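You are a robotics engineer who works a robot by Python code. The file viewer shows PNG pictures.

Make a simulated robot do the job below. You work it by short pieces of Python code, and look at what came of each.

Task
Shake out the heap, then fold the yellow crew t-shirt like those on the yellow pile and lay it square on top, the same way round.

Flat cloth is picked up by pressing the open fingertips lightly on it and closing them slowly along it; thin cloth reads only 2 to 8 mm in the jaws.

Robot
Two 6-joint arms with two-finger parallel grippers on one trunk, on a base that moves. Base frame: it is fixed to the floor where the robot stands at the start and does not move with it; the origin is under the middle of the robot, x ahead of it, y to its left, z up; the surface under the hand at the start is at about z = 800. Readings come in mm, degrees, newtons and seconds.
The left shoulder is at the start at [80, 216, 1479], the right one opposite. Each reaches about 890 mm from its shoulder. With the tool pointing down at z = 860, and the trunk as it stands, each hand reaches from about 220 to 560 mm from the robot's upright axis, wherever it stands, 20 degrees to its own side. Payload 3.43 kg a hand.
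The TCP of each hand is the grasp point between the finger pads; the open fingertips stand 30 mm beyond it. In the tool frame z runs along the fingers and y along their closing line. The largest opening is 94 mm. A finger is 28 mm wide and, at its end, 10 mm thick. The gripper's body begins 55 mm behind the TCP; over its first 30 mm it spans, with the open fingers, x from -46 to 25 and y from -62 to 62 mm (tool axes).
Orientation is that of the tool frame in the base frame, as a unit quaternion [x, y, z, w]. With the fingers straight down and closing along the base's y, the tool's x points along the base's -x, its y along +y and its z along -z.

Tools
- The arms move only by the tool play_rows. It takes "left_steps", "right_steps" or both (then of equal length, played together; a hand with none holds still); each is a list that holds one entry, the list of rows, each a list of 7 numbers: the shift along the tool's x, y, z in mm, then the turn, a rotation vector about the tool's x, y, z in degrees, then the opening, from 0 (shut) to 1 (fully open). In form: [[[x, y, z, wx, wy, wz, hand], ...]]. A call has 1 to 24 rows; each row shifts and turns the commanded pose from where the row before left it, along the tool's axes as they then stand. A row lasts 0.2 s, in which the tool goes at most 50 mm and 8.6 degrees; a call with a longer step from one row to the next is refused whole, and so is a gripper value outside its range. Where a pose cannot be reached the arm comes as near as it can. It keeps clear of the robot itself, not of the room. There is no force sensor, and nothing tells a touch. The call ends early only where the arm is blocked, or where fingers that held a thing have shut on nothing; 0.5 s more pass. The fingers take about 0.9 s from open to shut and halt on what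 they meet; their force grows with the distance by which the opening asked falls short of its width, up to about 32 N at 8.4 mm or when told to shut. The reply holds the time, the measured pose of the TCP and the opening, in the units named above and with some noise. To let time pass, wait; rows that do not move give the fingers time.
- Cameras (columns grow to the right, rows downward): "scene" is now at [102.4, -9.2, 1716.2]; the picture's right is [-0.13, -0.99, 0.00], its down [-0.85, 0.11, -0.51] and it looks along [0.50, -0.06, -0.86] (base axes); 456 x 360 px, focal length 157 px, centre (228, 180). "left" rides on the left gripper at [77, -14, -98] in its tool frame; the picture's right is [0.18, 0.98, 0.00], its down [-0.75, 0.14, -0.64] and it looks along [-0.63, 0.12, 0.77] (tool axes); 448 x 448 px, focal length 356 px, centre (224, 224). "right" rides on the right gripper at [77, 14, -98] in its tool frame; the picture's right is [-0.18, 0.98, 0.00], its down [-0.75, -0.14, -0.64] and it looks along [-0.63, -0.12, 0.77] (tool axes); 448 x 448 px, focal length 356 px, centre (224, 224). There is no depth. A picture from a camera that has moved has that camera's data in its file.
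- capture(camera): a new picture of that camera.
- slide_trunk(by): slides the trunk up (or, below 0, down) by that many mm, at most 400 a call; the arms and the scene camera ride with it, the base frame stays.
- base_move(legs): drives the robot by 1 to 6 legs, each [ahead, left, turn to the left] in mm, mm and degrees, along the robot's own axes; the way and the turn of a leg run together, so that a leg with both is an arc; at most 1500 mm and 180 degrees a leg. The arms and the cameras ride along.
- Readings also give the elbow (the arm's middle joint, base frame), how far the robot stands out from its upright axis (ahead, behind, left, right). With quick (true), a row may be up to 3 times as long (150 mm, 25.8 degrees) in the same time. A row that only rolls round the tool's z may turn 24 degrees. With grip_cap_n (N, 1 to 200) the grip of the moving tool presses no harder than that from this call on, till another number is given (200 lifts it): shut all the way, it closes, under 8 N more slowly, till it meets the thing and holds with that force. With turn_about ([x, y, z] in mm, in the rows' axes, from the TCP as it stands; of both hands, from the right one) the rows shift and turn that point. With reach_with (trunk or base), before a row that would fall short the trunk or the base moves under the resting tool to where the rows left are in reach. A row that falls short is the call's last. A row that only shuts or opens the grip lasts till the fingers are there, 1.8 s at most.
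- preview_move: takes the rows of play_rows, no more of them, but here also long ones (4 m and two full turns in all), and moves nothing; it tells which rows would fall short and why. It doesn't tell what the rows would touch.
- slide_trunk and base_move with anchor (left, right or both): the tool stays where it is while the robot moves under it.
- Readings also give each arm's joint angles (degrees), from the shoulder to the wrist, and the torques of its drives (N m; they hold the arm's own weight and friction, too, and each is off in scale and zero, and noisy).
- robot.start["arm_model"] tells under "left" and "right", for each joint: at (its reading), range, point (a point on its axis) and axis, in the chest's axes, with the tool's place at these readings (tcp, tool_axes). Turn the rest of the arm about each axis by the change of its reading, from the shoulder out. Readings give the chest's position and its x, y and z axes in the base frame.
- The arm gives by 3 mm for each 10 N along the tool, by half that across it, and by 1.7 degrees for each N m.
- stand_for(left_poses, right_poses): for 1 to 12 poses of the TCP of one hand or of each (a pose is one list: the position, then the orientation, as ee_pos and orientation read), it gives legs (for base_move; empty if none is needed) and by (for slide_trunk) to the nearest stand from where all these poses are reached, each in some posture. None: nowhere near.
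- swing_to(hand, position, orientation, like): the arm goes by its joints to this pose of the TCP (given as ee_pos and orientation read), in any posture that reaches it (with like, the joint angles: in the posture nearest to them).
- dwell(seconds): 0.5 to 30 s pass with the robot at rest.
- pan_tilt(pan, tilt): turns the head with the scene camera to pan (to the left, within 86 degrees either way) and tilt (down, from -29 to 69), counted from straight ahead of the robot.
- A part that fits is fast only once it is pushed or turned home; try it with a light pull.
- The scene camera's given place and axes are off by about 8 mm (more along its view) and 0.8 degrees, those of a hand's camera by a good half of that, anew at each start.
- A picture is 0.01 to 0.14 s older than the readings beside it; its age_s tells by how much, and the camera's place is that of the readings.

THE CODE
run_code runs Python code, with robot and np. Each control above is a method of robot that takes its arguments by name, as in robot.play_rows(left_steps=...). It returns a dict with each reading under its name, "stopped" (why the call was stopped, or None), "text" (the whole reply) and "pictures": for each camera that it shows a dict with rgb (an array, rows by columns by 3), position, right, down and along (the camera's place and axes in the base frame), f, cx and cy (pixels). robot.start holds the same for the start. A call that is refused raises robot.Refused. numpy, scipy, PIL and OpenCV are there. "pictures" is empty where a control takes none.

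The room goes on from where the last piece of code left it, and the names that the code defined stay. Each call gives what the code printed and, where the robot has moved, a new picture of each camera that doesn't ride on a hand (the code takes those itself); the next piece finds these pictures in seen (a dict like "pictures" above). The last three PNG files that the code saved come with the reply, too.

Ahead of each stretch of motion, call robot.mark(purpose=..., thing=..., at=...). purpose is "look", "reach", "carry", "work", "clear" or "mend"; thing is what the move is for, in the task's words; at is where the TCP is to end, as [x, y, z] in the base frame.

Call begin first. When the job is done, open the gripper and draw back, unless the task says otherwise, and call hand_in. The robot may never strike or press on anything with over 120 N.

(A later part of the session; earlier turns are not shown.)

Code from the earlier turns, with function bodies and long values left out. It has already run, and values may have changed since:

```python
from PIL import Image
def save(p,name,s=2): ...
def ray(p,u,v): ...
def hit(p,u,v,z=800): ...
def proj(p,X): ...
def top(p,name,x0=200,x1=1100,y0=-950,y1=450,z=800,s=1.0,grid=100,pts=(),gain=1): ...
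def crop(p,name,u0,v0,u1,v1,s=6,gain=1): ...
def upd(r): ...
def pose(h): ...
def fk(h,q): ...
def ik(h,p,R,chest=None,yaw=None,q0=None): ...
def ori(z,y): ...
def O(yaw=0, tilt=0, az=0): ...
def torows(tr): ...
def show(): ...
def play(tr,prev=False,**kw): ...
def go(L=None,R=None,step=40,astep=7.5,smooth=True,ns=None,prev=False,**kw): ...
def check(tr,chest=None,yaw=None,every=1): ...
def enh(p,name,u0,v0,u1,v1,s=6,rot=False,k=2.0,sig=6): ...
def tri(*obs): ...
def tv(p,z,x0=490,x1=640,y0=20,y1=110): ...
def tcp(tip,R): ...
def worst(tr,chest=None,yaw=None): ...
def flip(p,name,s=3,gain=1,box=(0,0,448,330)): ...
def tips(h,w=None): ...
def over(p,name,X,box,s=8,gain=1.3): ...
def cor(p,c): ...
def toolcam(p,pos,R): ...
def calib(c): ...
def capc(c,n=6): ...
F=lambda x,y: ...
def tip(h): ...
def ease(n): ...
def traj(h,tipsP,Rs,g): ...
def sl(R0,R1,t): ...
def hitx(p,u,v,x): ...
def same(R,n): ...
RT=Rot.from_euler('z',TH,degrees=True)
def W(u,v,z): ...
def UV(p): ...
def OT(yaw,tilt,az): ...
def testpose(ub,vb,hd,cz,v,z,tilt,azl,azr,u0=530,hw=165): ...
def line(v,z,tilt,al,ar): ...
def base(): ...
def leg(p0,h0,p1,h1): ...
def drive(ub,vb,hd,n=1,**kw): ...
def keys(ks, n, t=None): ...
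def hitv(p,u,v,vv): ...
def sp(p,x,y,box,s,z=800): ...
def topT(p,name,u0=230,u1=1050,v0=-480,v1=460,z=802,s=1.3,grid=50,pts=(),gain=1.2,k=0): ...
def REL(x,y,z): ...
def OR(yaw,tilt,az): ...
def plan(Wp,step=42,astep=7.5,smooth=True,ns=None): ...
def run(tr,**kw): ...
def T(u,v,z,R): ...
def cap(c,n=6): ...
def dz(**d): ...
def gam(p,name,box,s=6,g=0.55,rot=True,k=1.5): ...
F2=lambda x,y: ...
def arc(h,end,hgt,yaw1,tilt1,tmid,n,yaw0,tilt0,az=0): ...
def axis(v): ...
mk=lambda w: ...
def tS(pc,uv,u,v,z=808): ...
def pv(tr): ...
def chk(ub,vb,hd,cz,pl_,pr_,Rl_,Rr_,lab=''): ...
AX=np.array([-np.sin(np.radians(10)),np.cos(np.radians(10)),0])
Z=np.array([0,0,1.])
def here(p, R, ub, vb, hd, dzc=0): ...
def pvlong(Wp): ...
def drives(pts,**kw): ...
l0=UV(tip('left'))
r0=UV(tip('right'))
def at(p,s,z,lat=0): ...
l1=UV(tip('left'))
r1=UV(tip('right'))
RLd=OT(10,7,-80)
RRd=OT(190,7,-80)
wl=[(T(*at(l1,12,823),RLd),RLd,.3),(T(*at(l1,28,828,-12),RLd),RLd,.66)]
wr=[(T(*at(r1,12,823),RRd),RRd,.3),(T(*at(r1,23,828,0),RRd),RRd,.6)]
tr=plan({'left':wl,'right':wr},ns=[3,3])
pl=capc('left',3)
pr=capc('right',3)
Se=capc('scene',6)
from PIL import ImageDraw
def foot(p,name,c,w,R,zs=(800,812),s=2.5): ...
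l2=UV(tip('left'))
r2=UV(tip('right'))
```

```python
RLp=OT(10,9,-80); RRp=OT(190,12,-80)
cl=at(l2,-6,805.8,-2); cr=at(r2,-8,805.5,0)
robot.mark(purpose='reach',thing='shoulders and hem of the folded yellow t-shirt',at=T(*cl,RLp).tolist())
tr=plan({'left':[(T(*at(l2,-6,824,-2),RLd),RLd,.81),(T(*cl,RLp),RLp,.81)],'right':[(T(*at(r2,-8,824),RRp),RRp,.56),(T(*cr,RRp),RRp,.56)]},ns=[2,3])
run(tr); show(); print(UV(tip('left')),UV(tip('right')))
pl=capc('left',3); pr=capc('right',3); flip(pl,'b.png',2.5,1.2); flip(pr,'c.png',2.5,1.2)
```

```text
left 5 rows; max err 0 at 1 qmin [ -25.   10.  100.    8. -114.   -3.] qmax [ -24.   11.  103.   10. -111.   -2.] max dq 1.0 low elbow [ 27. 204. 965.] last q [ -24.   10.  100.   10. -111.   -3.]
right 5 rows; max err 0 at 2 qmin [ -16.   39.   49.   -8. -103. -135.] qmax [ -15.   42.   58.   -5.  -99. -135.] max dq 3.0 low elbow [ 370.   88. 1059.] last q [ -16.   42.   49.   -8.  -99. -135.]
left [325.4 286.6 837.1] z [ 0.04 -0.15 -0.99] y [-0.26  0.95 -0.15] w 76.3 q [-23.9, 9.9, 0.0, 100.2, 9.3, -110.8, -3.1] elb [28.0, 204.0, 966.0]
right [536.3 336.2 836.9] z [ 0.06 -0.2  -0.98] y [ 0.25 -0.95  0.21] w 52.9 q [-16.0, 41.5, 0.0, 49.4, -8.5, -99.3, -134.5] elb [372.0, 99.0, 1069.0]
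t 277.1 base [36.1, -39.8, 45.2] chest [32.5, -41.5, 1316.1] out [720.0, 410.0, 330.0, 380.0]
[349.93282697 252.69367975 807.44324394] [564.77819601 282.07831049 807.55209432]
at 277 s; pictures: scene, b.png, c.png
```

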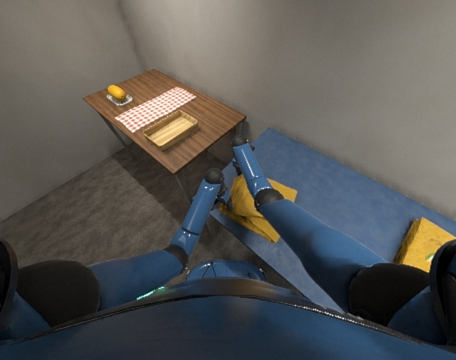

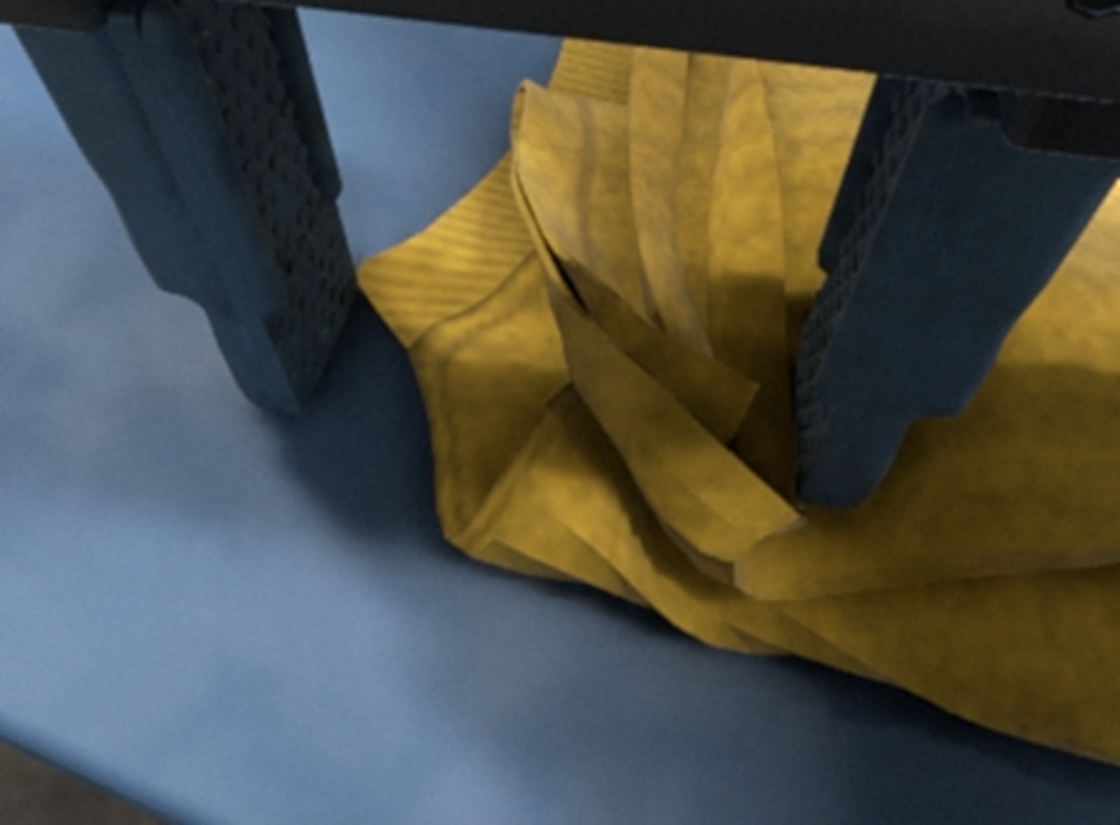

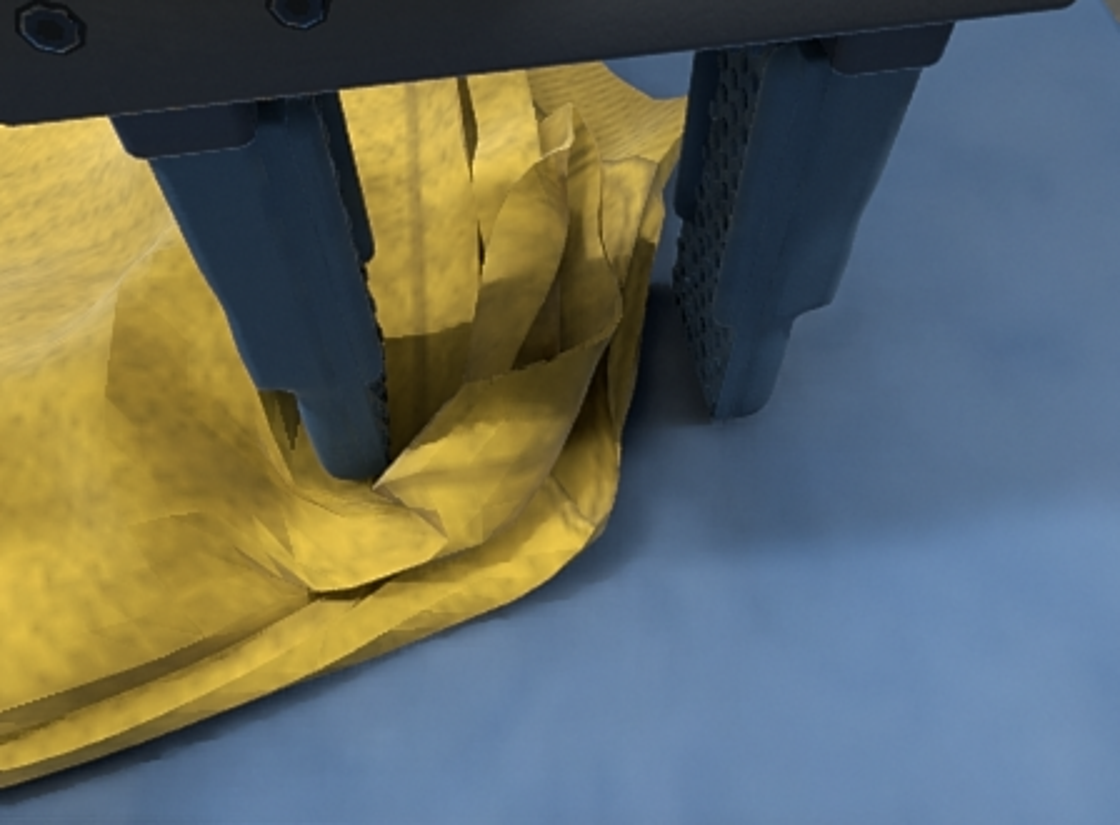

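```python
pL=pose('left')[0]; pR=pose('right')[0]; A_=RT.apply(AX)
tr=plan({'left':[(pL-10*A_-3.0*Z,None,.37),(pL-15*A_-2.5*Z,None,0),(None,None,0)],'right':[(pR-6*A_-2.8*Z,None,.27),(pR-9*A_-2.3*Z,None,0),(None,None,0)]},ns=[5,4,1],smooth=False)
robot.mark(purpose='reach',thing='shoulders and hem of the folded yellow t-shirt',at=(pL-15*A_-2.5*Z).tolist())
play(tr); show(); print(UV(tip('left')),UV(tip('right')))
pl=capc('left',3); pr=capc('right',3); flip(pl,'b.png',2.5,1.2); flip(pr,'c.png',2.5,1.2)
```

```text
left off by [ 0.1 -0.2  3.5] time: 279.6
left_ee_pos: [329.4, 271.9, 838.1]
left_orientation: [-0.128, 0.989, -0.078, 0.012]
left_gripper_width: 8.5
left_joint angles: [-25.8, 9.8, 0.0, 100.4, 9.7, -110.5, -1.3]
left_joint torques: [0.21, 6.31, -0.04, 4.09, -0.43, 0.11, 0.1]
left_elbow: [29.0, 200.0, 965.0]
right_ee_pos: [537.5
left [329.4 271.9 838.1] z [ 0.04 -0.15 -0.99] y [-0.25  0.96 -0.16] w 8.5 q [-25.8, 9.8, 0.0, 100.4, 9.7, -110.5, -1.3] elb [29.0, 200.0, 965.0]
right [537.5 328.  835.9] z [ 0.06 -0.2  -0.98] y [ 0.25 -0.95  0.21] w 8.7 q [-15.5, 40.0, 0.0, 51.9, -8.8, -100.2, -134.9] elb [370.0, 92.0, 1062.0]
t 279.6 base [36.0, -39.8, 45.2] chest [31.4, -42.1, 1315.9] out [710.0, 410.0, 330.0, 380.0]
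[352.75427387 237.5262611  808.47340629] [565.37220608 273.80834726 806.55629962]
at 280 s; pictures: scene, b.png, c.png
```

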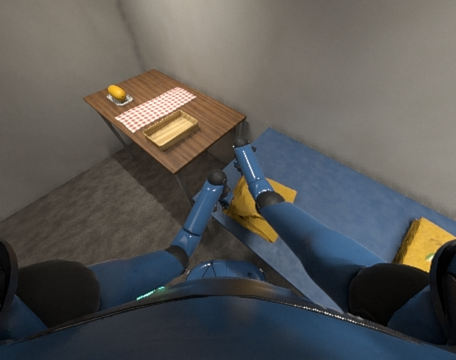

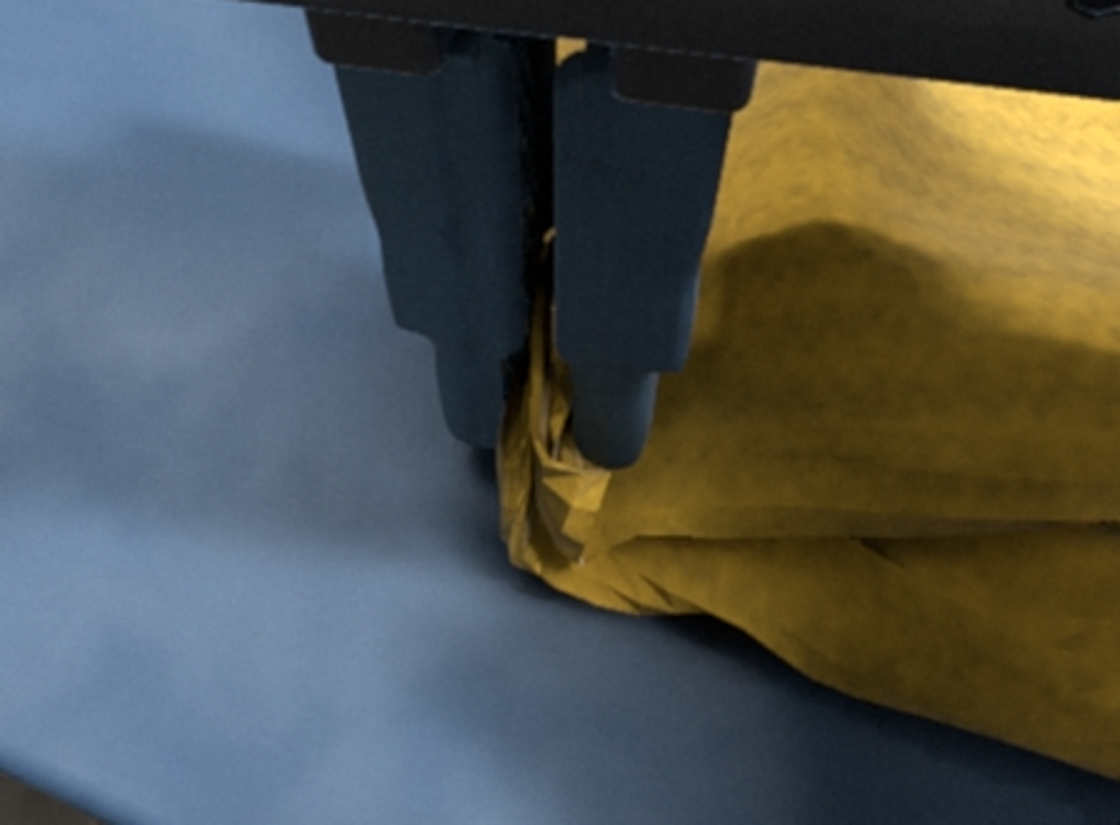

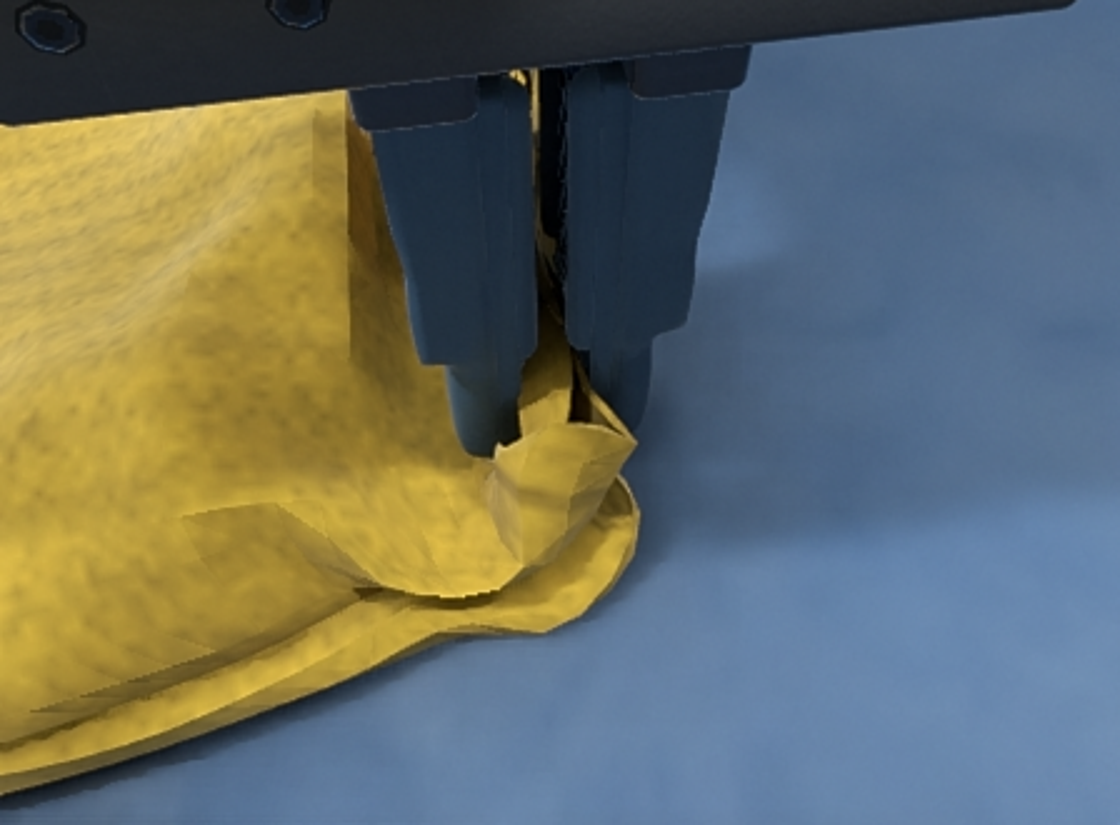

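```python
l3=UV(tip('left')); r3=UV(tip('right'))
wl=[(T(*at(l3,-8,840),OT(10,0,0)),OT(10,0,0),0),(T(*at(l3,-60,925),OT(10,18,40)),OT(10,18,40),0)]
wr=[(T(*at(r3,-8,838),OT(190,3,-80)),OT(190,3,-80),0),(T(*at(r3,-60,923),OT(190,12,80)),OT(190,12,80),0)]
tr=plan({'left':wl,'right':wr},step=18)
robot.mark(purpose='carry',thing='folded yellow t-shirt',at=wl[-1][0].tolist())
run(tr); show(); print(UV(tip('left')),UV(tip('right')))
pl=capc('left',3); pr=capc('right',3); flip(pl,'b.png',2.5,1.2); flip(pr,'c.png',2.5,1.2)
```

```text
left 8 rows; max err 12 at 8 qmin [ -46.    8.  100.  -15. -115.   -1.] qmax [ -26.   11.  122.   10. -110.    8.] max dq 5.0 low elbow [ 24. 164. 963.] last q [ -46.    8.  122.  -15. -115.    8.]
right 8 rows; max err 0 at 1 qmin [ -15.   25.   52.   -9. -115. -142.] qmax [  -3.   40.   99.    8. -100. -135.] max dq 10.0 low elbow [ 364.    3. 1003.] last q [  -3.   25.   99.    8. -115. -142.]
NOT RUN left hand would fall short: row 3, 5 (row 3: joint 5 at its end (1 is at the shoulder); short by 19.0 mm and 3.0 degrees; the last pose is in reach with the trunk moved by 50.0 mm; with reach_with the robot looks for a place from which the rows are in reach)
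Traceback (most recent call last):
  File "code101", line 6, in <module>
    run(tr); show(); print(UV(tip('left')),UV(tip('right')))
    ~~~^^^^
  File "code36", line 31, in run
    if 'every row' not in r['text']: print('NOT RUN',r['text']); raise SystemExit('not in reach')
                                                                 ^^^^^^^^^^^^^^^^^^^^^^^^^^^^^^^^
SystemExit: not in reach
at 280 s; pictures: scene
```

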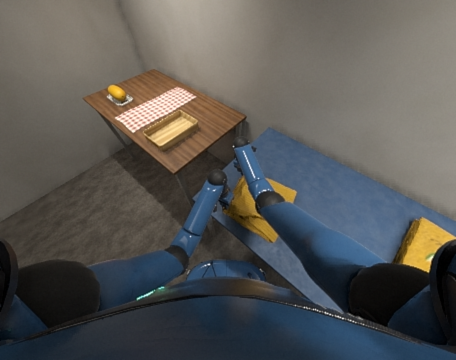

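```python
print({k:v for k,v in robot.start.items() if 'trunk' in k or 'chest' in k})
robot.mark(purpose='carry',thing='folded yellow t-shirt',at=(pose('left')[0]+110*Z).tolist())
r=upd(robot.slide_trunk(by=110)); print(r['text'][-600:])
show(); print(UV(tip('left')),UV(tip('right')))
pl=capc('left',3); pr=capc('right',3); flip(pl,'b.png',2.5,1.2); flip(pr,'c.png',2.5,1.2)
```

```text
{'trunk travel left (down, up)': [-811.0, 29.0], 'chest position': [0.4, -0.1, 1478.9], 'chest axes': [[1.0, 0.0, -0.0002], [0.0, 1.0, 0.0], [0.0002, 0.0, 1.0]]}
-0.34, 0.01]
left_elbow: [27.0, 200.0, 1075.0]
right_ee_pos: [538.8, 327.4, 941.5]
right_orientation: [0.986, 0.127, 0.016, 0.103]
right_gripper_width: 7.1
right_joint angles: [-15.4, 39.7, 0.0, 51.9, -8.7, -100.0, -135.0]
right_joint torques: [0.15, 19.77, 0.17, 8.22, -0.26, -0.1, -0.06]
right_elbow: [370.0, 91.0, 1171.0]
trunk travel left (down, up): [-757.0, 83.0]
robot x, y, heading: [36.0, -39.8, 45.2]
stands out: [710.0, 410.0, 330.0, 380.0]
chest position: [33.7, -40.4, 1425.6]
chest axes: [[0.7042, 0.71, -0.0006], [-0.71, 0.7042, 0.0], [0.0005, 0.0004, 1.0]]
head pan, tilt: [0.0, 57.9]
left [329.7 272.6 941.9] z [ 0.04 -0.15 -0.99] y [-0.25  0.96 -0.15] w 7.7 q [-25.9, 9.5, 0.0, 99.8, 9.3, -110.0, -1.3] elb [27.0, 200.0, 1075.0]
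right [538.8 327.4 941.5] z [ 0.06 -0.2  -0.98] y [ 0.25 -0.95  0.21] w 7.1 q [-15.4, 39.7, 0.0, 51.9, -8.7, -100.0, -135.0] elb [370.0, 91.0, 1171.0]
t 281.6 base [36.0, -39.8, 45.2] chest [33.7, -40.4, 1425.6] out [710.0, 410.0, 330.0, 380.0]
[352.87489693 238.30651052 912.25018919] [566.48984552 273.08994556 912.15242847]
at 282 s; pictures: scene, b.png, c.png
```

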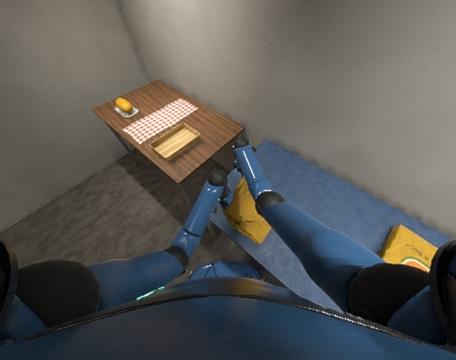

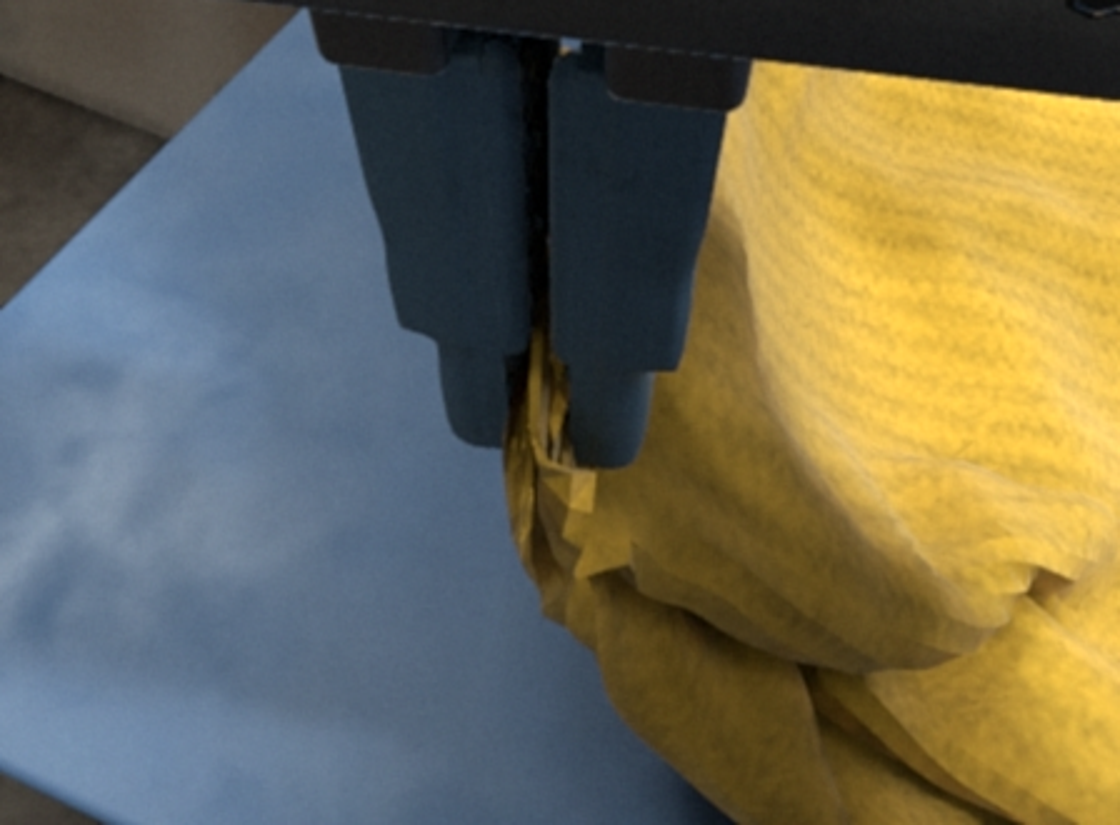

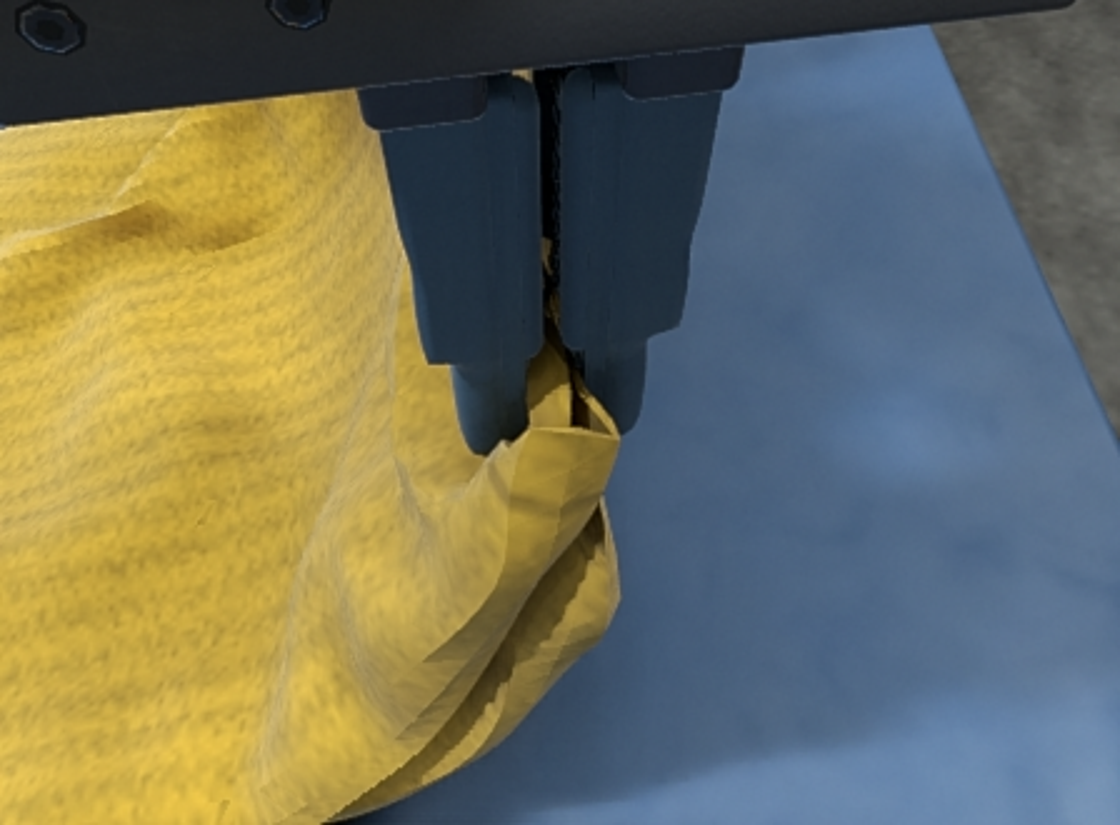

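```python
HW=np.linalg.norm((tip('left')-tip('right'))[:2])/2; print(HW)
def pair(c,phi,tl,tr_,hw=None):
    hw=HW if hw is None else hw
    d=np.array([np.cos(np.radians(phi)),np.sin(np.radians(phi)),0]); c=np.array(c,float)
    return c-hw*d,c+hw*d,OT(phi,*tl),OT(phi+180,*tr_)
LIFT=[pair((462,245,1040),9.3,(8,20),(2,40)),pair((464,238,1100),9,(21,40),(15,70)),pair((462,250,1165),-4,(33,45),(29,60)),pair((444,305,1205),-50,(42,40),(42,40))]
for P in LIFT: chk(32,-43,40.2,1506,*P)
e=np.array([np.cos(np.radians(-6.7)),np.sin(np.radians(-6.7)),0]); FE=np.array([889,-632,0.])
for ub in (40,80):
    vb=FE[1]+(FE[0]-ub)*np.tan(np.radians(6.7)); print('ub',ub,vb)
    for x,z,t in((0,1200,42),(0,1165,42),(100,1075,42),(200,975,45),(290,880,52),(320,858,55),(380,870,55)):
        chk(ub,vb,-6.7,1506,*pair(FE-x*e+z*Z,-96.7,(t,-6.7),(t,-6.7)),lab='%d %d'%(x,z))
```

```text
108.21417838646839
 | l e0 [ -34    7  113   -2 -111    2] elb[145 173] | r e0 [ -11   30   77    0 -106 -138] elb[ 291 -174]
 | l e0 [ -41    5  124  -15 -112    2] elb[131 170] | r e0 [  -8   25   97    6 -107 -139] elb[ 264 -190]
 | l e0 [ -41    5  133  -25 -112  -18] elb[133 168] | r e0 [  -7   20  114    7 -105 -126] elb[ 235 -197]
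 | l e0 [ -19    9  132  -13 -101  -78] elb[169 184] | r e0 [ -20    9  132  -13 -101  -78] elb[ 168 -184]
ub 40 -532.2654218151102
0 1200 | l e0 [-10  53  53  -7 -65 -80] elb[387 162] | r e0 [-10  53  54  -7 -65 -80] elb[ 387 -162]
0 1165 | l e0 [-10  52  49  -8 -60 -79] elb[384 163] | r e0 [-10  52  49  -8 -60 -79] elb[ 384 -163]
100 1075 | l e0 [-12  30  74  -9 -63 -77] elb[287 173] | r e0 [-12  30  74  -9 -63 -77] elb[ 287 -173]
200 975 | l e0 [-15  11  83 -13 -51 -71] elb[180 189] | r e0 [-15  11  83 -13 -51 -71] elb[ 180 -189]
290 880 | l e0 [-20  -2  77 -33 -29 -48] elb[100 208] | r e0 [-20  -2  77 -33 -29 -48] elb[ 100 -208]
320 858 | l e0 [-22  -6  75 -50 -24 -29] elb[ 81 215] | r e0 [-22  -6  75 -50 -24 -29] elb[  81 -215]
380 870 | l e0 [-28 -15  85 -52 -29 -25] elb[ 29 242] | r e0 [-28 -15  85 -52 -29 -25] elb[  29 -242]
ub 80 -536.9643418709354
0 1200 | l e0 [-11  45  69  -7 -73 -80] elb[358 164] | r e0 [-11  45  69  -7 -73 -80] elb[ 358 -164]
0 1165 | l e0 [-11  43  66  -8 -68 -79] elb[351 165] | r e0 [-11  43  66  -8 -68 -79] elb[ 351 -165]
100 1075 | l e0 [-13  23  85  -9 -67 -77] elb[251 177] | r e0 [-13  23  85  -9 -67 -77] elb[ 251 -177]
200 975 | l e0 [-16   4  91 -14 -53 -69] elb[142 198] | r e0 [-16   4  91 -14 -53 -69] elb[ 142 -198]
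290 880 | l e0 [-22  -8  83 -36 -30 -43] elb[ 65 222] | r e0 [-22  -8  83 -36 -30 -43] elb[  65 -222]
320 858 | l e0 [-26 -11  80 -54 -26 -24] elb[ 48 231] | r e0 [-26 -11  80 -54 -26 -24] elb[  48 -231]
380 870 | l e0 [-33 -20  89 -57 -33 -17] elb[  6 265] | r e0 [-34 -20  89 -57 -33 -17] elb[   6 -265]
at 282 s; pictures: none, as the robot has not moved
```

```python
def way(PS,g=0): return {'left':[(T(*P[0],P[2]),P[2],g) for P in PS],'right':[(T(*P[1],P[3]),P[3],g) for P in PS]}
robot.mark(purpose='carry',thing='folded yellow t-shirt',at=T(*LIFT[-1][0],LIFT[-1][2]).tolist())
upd(robot.slide_trunk(by=79))
LIFT=[pair((462,245,1040),9.3,(8,20),(2,40)),pair((464,238,1100),9,(21,40),(15,70)),pair((463,245,1150),5,(31,45),(26,65)),pair((458,265,1185),-14,(37,45),(34,55)),pair((452,287,1200),-32,(40,42),(39,47)),pair((444,305,1205),-49.8,(42,40.2),(42,40.2))]
tr=plan(way(LIFT),step=20,astep=5)
print(np.linalg.norm((tr['left'][0]+tr['left'][1].apply([0,0,30]))-(tr['right'][0]+tr['right'][1].apply([0,0,30])),axis=1).round(0))
run(tr); show(); print(UV(tip('left')),UV(tip('right')))
pl=capc('left',3); pr=capc('right',3); flip(pl,'b.png',2,1.2,box=(0,0,448,448)); flip(pr,'c.png',2,1.2,box=(0,0,448,448))
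Se=capc('scene',6); crop(Se,150,90,310,270,s=5) if False else crop(Se,'a.png',150,90,310,270,s=5)
```

```text
[217. 217. 217. 216. 217. 217. 216. 217. 217. 216. 216. 216. 216. 216.
 216. 216. 216. 217. 217. 217. 216.]
left 20 rows; max err 0 at 7 qmin [ -44.    5.  100.  -26. -113.  -78.] qmax [ -20.   10.  136.    9. -101.    3.] max dq 7.0 low elbow [   8.  172. 1148.] last q [ -20.   10.  132.  -13. -101.  -78.]
right 20 rows; max err 0 at 2 qmin [ -19.    9.   52.  -13. -107. -139.] qmax [  -7.   40.  132.    8. -100.  -78.] max dq 11.0 low elbow [ 284.  -50. 1154.] last q [ -19.    9.  132.  -13. -101.  -78.]
left [ 324.1  405.5 1228. ] z [ 0.47  0.47 -0.74] y [0.52 0.53 0.67] w 7.5 q [-19.4, 9.7, 0.0, 132.1, -12.9, -101.2, -77.7] elb [24.0, 210.0, 1154.0]
right [ 478.7  251.9 1228.6] z [ 0.47  0.48 -0.74] y [-0.52 -0.53 -0.67] w 6.8 q [-19.0, 9.6, 0.0, 132.3, -12.5, -101.3, -78.4] elb [285.0, -49.0, 1154.0]
t 289.1 base [36.1, -39.8, 45.2] chest [33.5, -40.8, 1505.2] out [550.0, 410.0, 330.0, 380.0]
[ 373.51941476  388.61082407 1205.65868485] [ 514.03528427  222.25534905 1206.26240931]
at 289 s; pictures: scene, b.png, c.png, a.png
```

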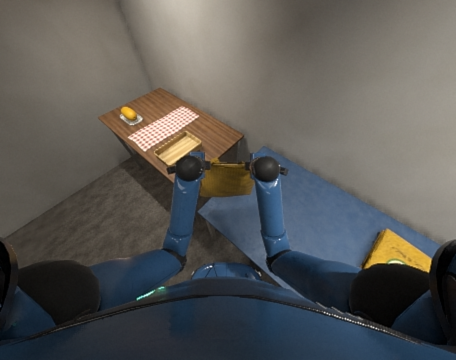

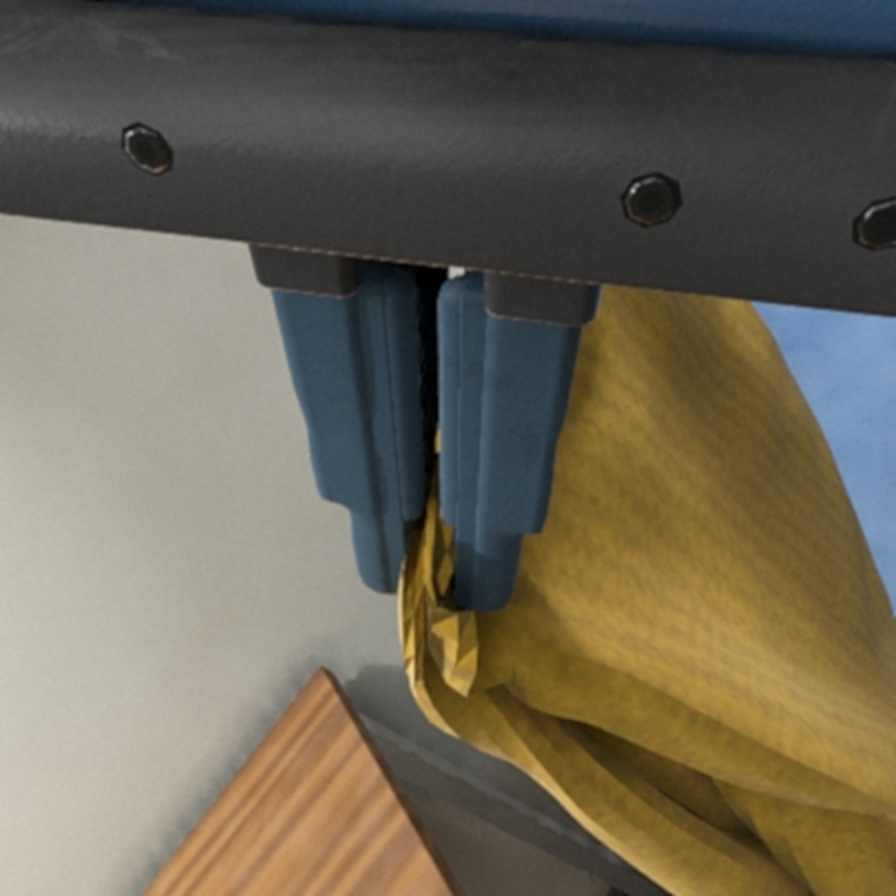

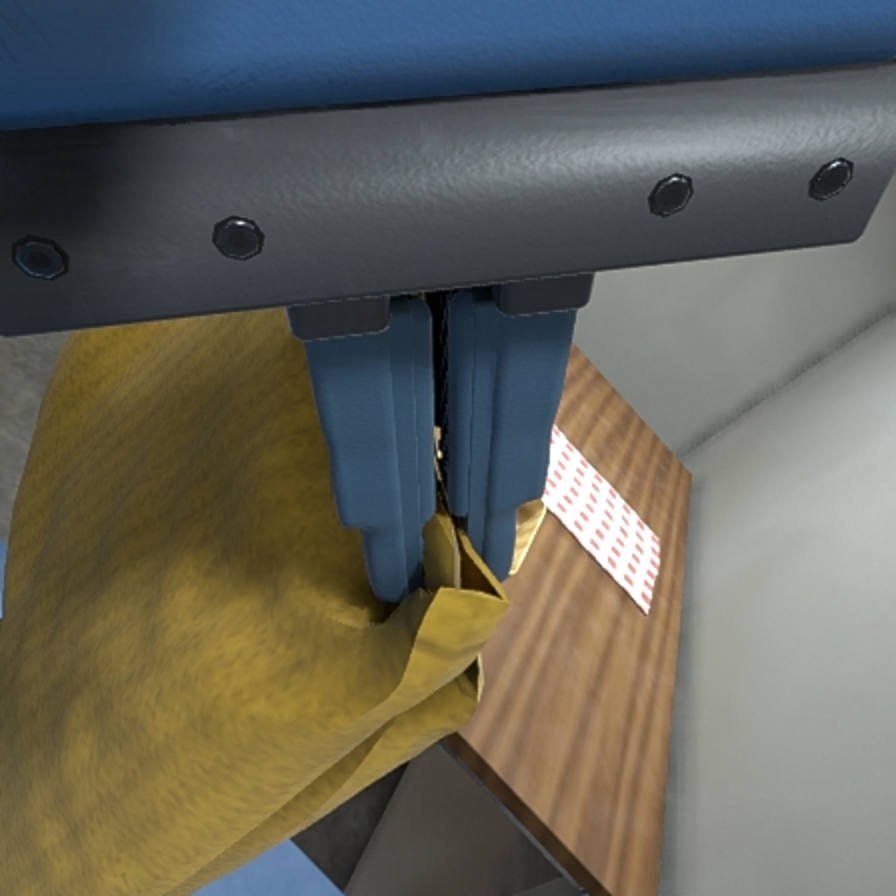

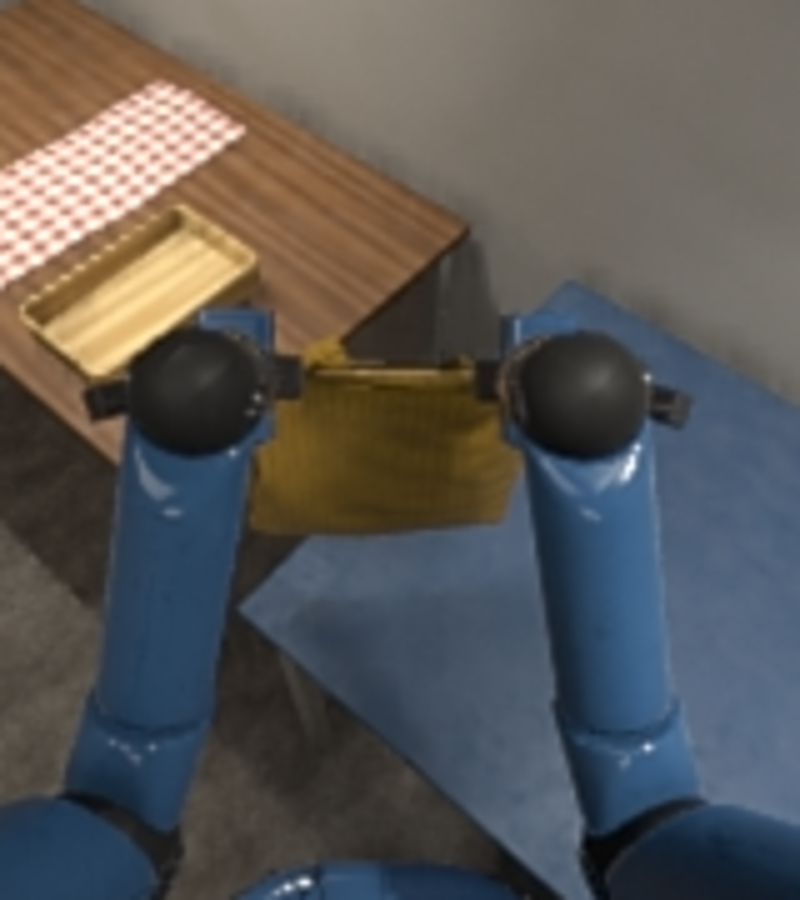

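```python
def onplane(p,u,v,P0,n):
    d=np.array(p['along'])+(u-p['cx'])/p['f']*np.array(p['right'])+(v-p['cy'])/p['f']*np.array(p['down']); o=np.array(p['position'])
    return o+d*((P0-o)@n)/(d@n)
hh=np.radians(base()[1]); n=np.array([np.cos(hh),np.sin(hh),0]); lf=np.array([-n[1],n[0],0]); c0=(tip('left')+tip('right'))/2
for off in (-10,0,10):
    for px in ((200.4,196.4),(225,196.6),(250.6,194.4)):
        X=onplane(Se,*px,c0+off*n,n); print(off,round((X-c0)@lf),round(X[2]-c0[2]),end=' | ')
    print()
robot.mark(purpose='carry',thing='folded yellow t-shirt',at=T(*pair(FE+1200*Z,-96.7,(42,-6.7),(42,-6.7))[0],OT(-96.7,42,-6.7)).tolist())
drive(40,-532.3,-6.7,n=3)
show(); print(UV(tip('left')),UV(tip('right')))
Se=capc('scene',8); crop(Se,'a.png',150,90,310,270,s=5); topT(Se,'b.png',450,1000,-850,-400,z=841,s=2)
```

```text
-10 161 -292 | -10 17 -291 | -10 -129 -261 | 
0 165 -312 | 0 17 -312 | 0 -132 -280 | 
10 169 -332 | 10 18 -332 | 10 -135 -300 | 
legs [[ -86. -140.  -16.]
 [ -45. -157.  -16.]
 [  -1. -164.  -16.]] stopped None -> uv [  31. -537.] hd -6.8
left [ 607.  -441.  1227.9] z [ 0.67 -0.02 -0.74] y [ 0.74 -0.02  0.67] w 7.5 q [-19.4, 9.7, 0.0, 132.0, -13.1, -101.2, -77.7] elb [260.0, -352.0, 1154.0]
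right [ 599.8 -659.3 1228.4] z [ 0.67 -0.02 -0.74] y [-0.74  0.02 -0.67] w 6.8 q [-18.9, 9.7, 0.0, 132.3, -12.5, -101.3, -78.4] elb [248.0, -720.0, 1154.0]
t 294.2 base [77.6, -532.7, -1.8] chest [82.1, -532.6, 1505.2] out [550.0, 380.0, 340.0, 360.0]
[ 586.16794931 -494.59071138 1205.58722798] [ 559.9813945  -711.32354291 1206.08678745]
at 295 s; pictures: scene, a.png, b.png
```

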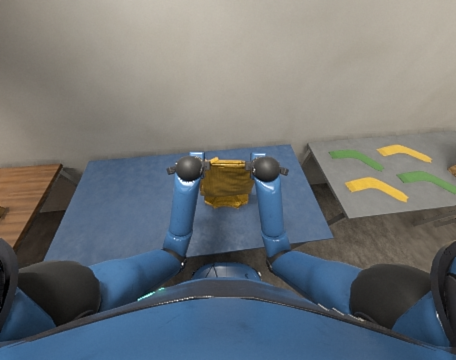

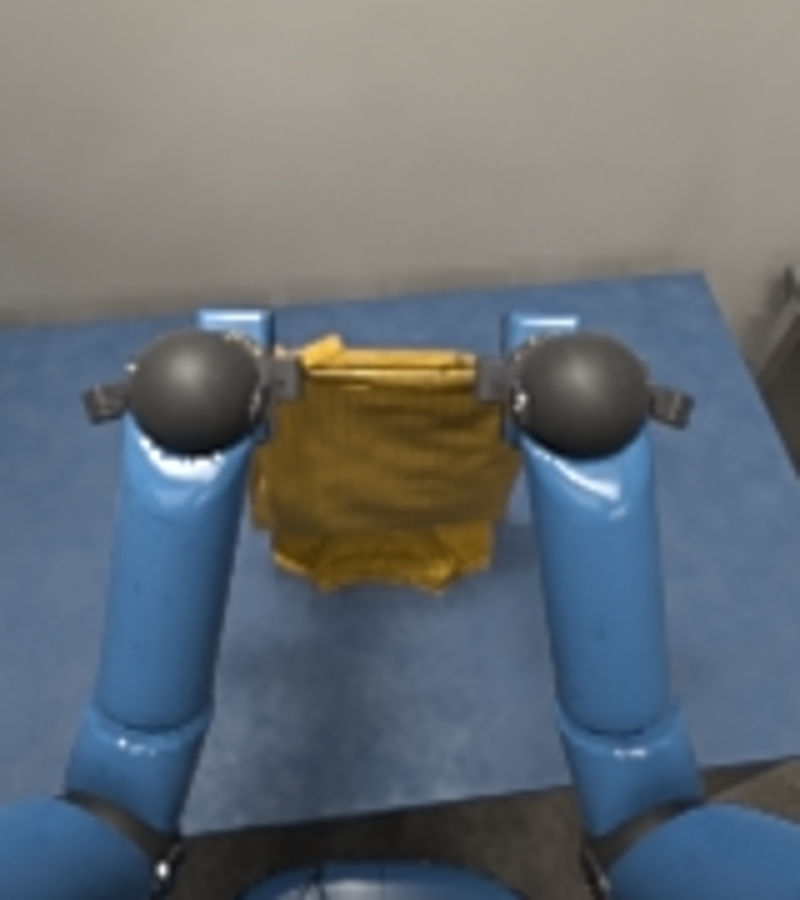

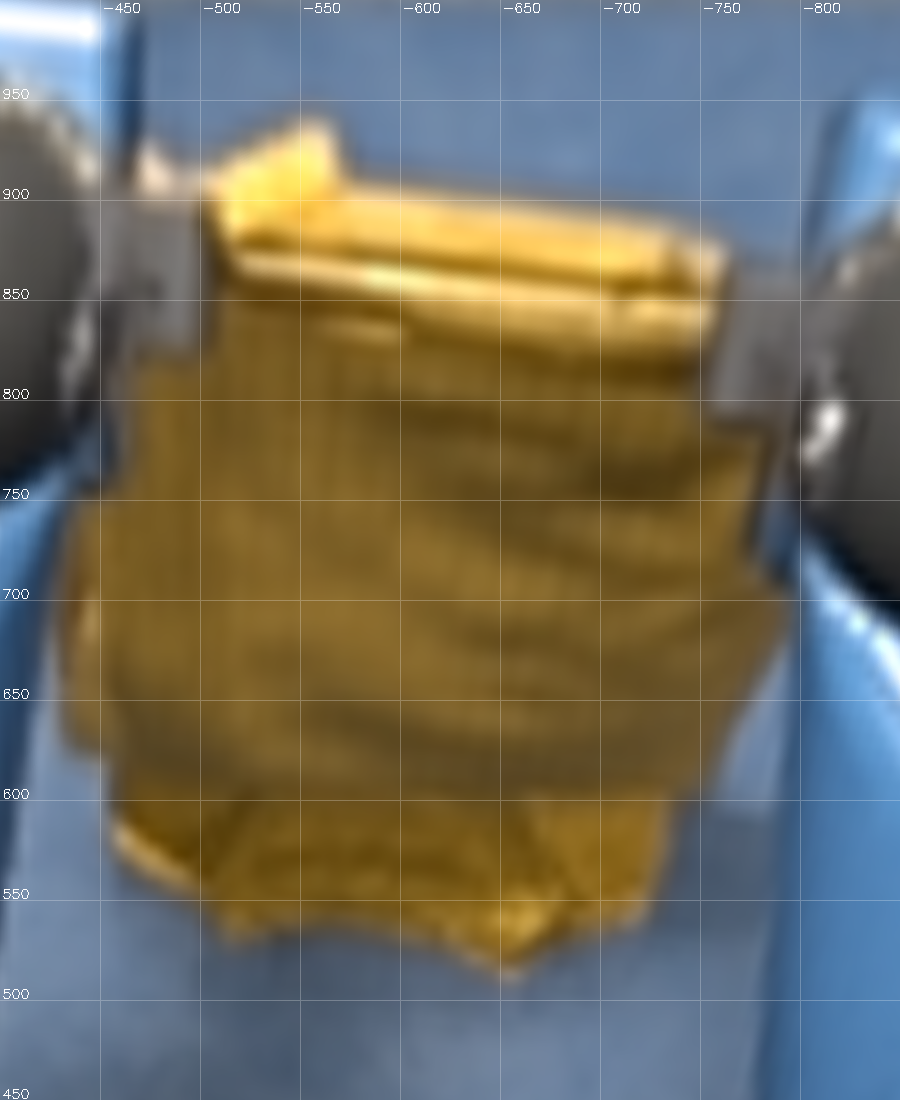

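```python
S1=Se; c1=(tip('left')+tip('right'))/2
lt=np.array([-e[1],e[0],0])
P=pair(FE-5*e-12*lt+1190*Z,-96.7,(42,-6.7),(42,-6.7))
a=UV(c1); b=FE-5*e-12*lt+1190*Z
fr=ease(np.linspace(0,1,17)) if False else (1-np.cos(np.pi*np.linspace(0,1,17)))/2
tr=plan(way([pair(a+(b-a)*f,-96.7,(42,-6.7),(42,-6.7)) for f in fr[1:]]),ns=[1]*16,smooth=False)
robot.mark(purpose='carry',thing='folded yellow t-shirt',at=T(*P[0],P[2]).tolist())
run(tr); show(); print(UV(tip('left')),UV(tip('right')))
Se=capc('scene',10); c2=(tip('left')+tip('right'))/2
crop(Se,'a.png',180,110,280,220,s=9); crop(S1,'c.png',180,110,280,220,s=9); topT(Se,'b.png',450,1000,-850,-400,z=841,s=2)
```

```text
left 16 rows; max err 0 at 2 qmin [ -19.   10.   53.  -13. -101.  -80.] qmax [-10.  53. 132.  -8. -64. -78.] max dq 8.0 low elbow [ 259. -355. 1154.] last q [-10.  53.  53.  -8. -64. -79.]
right 16 rows; max err 0 at 14 qmin [ -19.   10.   53.  -13. -101.  -80.] qmax [ -9.  52. 132.  -7. -64. -78.] max dq 8.0 low elbow [ 247. -722. 1154.] last q [ -9.  52.  53.  -7. -64. -80.]
left [ 918.7 -453.1 1211.5] z [ 0.67 -0.02 -0.74] y [ 0.74 -0.02  0.67] w 7.5 q [-10.3, 52.6, 0.0, 53.0, -7.7, -64.4, -78.7] elb [472.0, -382.0, 1315.0]
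right [ 912.4 -669.  1211.7] z [ 0.67 -0.02 -0.74] y [-0.74  0.02 -0.67] w 6.8 q [-9.4, 52.4, 0.0, 53.5, -6.6, -64.5, -80.4] elb [462.0, -707.0, 1314.0]
t 299.1 base [77.6, -532.3, -1.8] chest [82.8, -529.6, 1505.2] out [860.0, 380.0, 330.0, 350.0]
[ 895.58446477 -533.83107396 1189.15123659] [ 870.50364699 -748.25156699 1189.35067456]
at 299 s; pictures: scene, a.png, c.png, b.png
```

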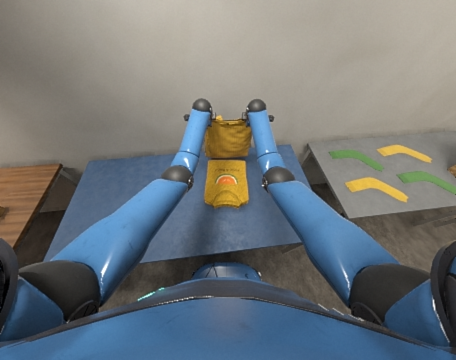

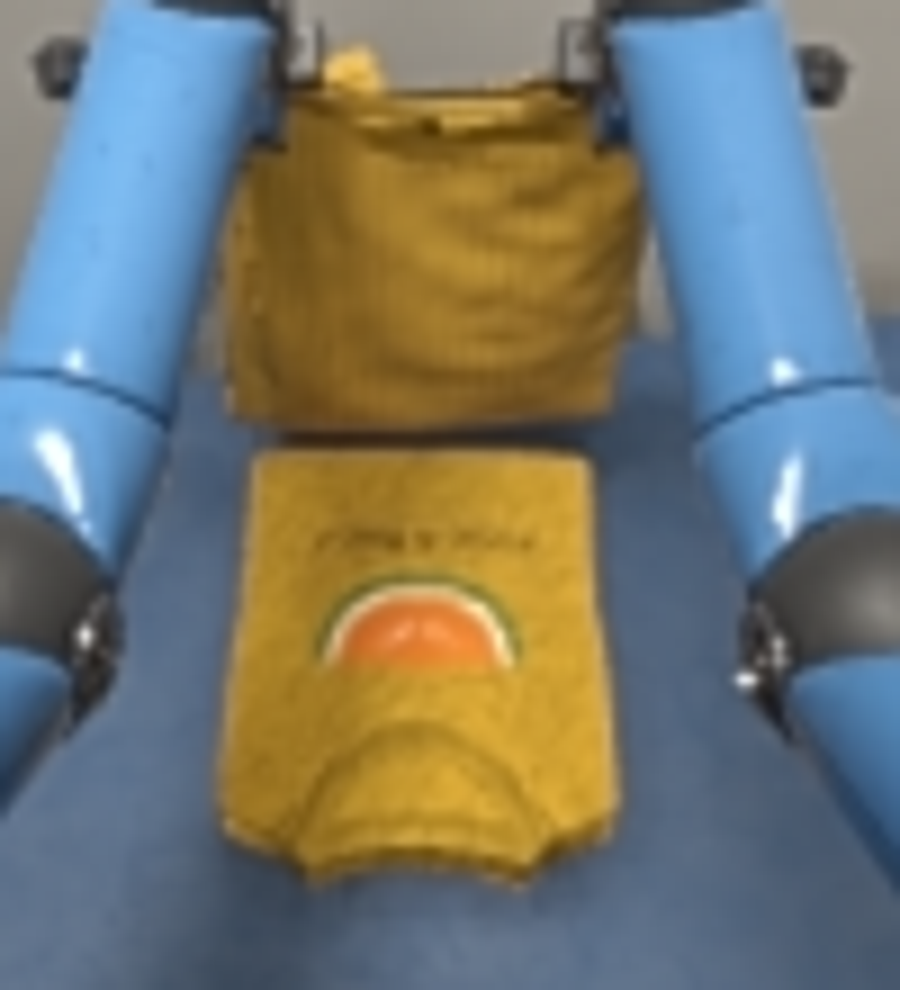

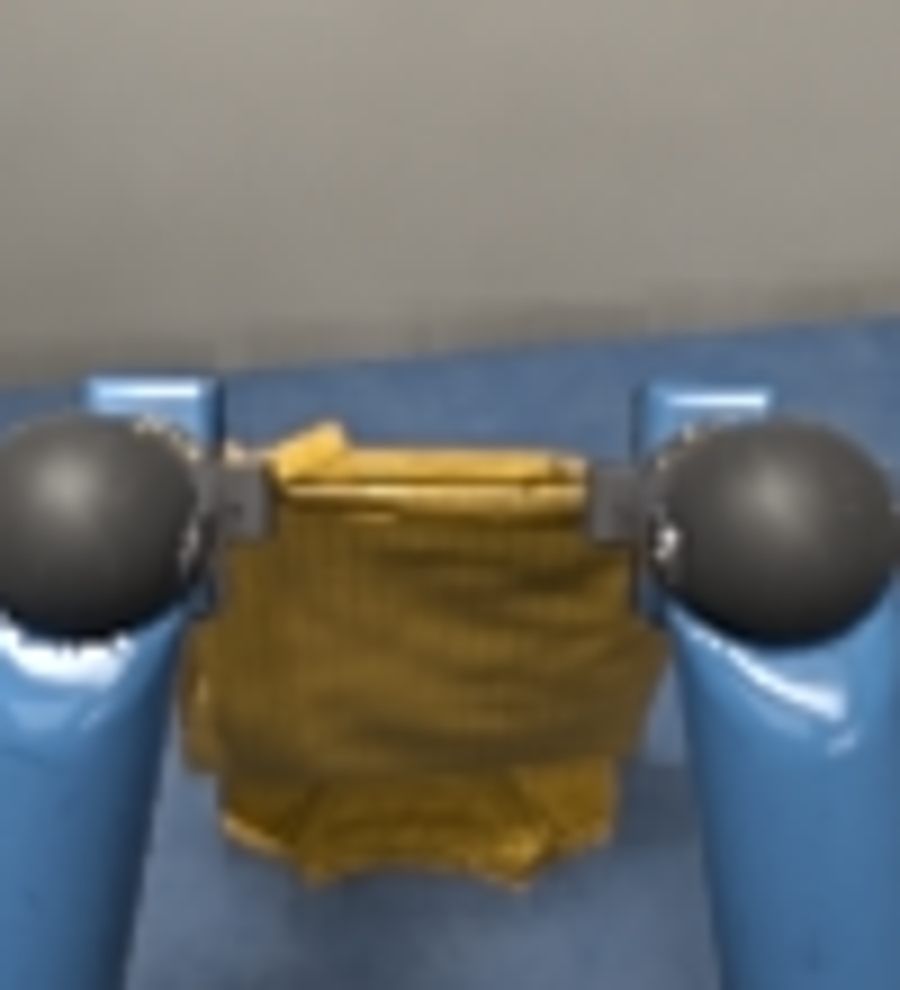

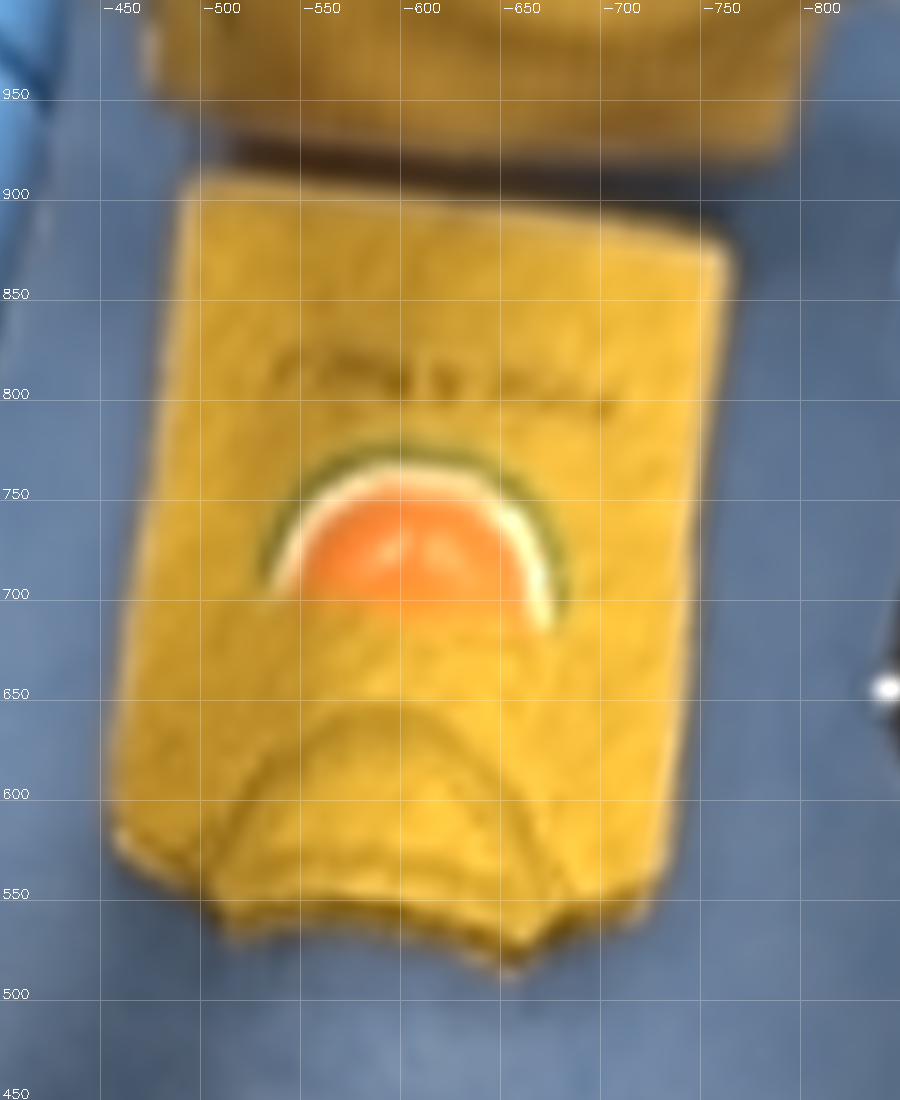

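```python
q=dict(S1); q['position']=np.array(S1['position'])+(c2-c1)
C9=lambda x,y:(180+x/9-.5+.5,110+y/9)
for a_,b_ in (((230,417),(190,769)),((420,432),(420,783)),((610,415),(630,756))):
    X,err=tri((Se,*C9(*a_)),(q,*C9(*b_))); d=UV(X)-UV(c2); print('fwd %.0f left %.0f dz %.0f'%(d@e,d@lt,d[2]),'err',np.round(err,1),'rel FE',round((UV(X)-FE)@e),round((UV(X)-FE)@lt),round(X[2]))
for nm,xy in dict(fl=(254,452),fm=(420,450),fr=(591,456),nl=(222,815),nr=(618,815),tl=(312,868),tr=(535,865)).items():
    X=UV(hit(Se,*C9(*xy),842)); print(nm,round((X-FE)@e),round((X-FE)@lt))
for h in('left','right'): print(h,(np.array(proj(Se,tip(h)))-[180,110])*9)
pl=capc('left',3); pr=capc('right',3); flip(pl,'b.png',2,1.2,box=(0,0,448,448)); flip(pr,'c.png',2,1.2,box=(0,0,448,448))
```

```text
fwd -7 left 159 dz -283 err [1.7 1.7] rel FE -12 150 907
fwd -11 left 12 dz -295 err [2.4 2.4] rel FE -15 2 894
fwd 14 left -134 dz -302 err [3.2 3.2] rel FE 9 -143 887
fl 7 141
fm 10 5
fr 4 -135
nl -319 140
nr -318 -136
tl -358 75
tr -355 -77
left [263.59080777  99.90607598]
right [618.32353601 101.31060952]
at 299 s; pictures: b.png, c.png
```

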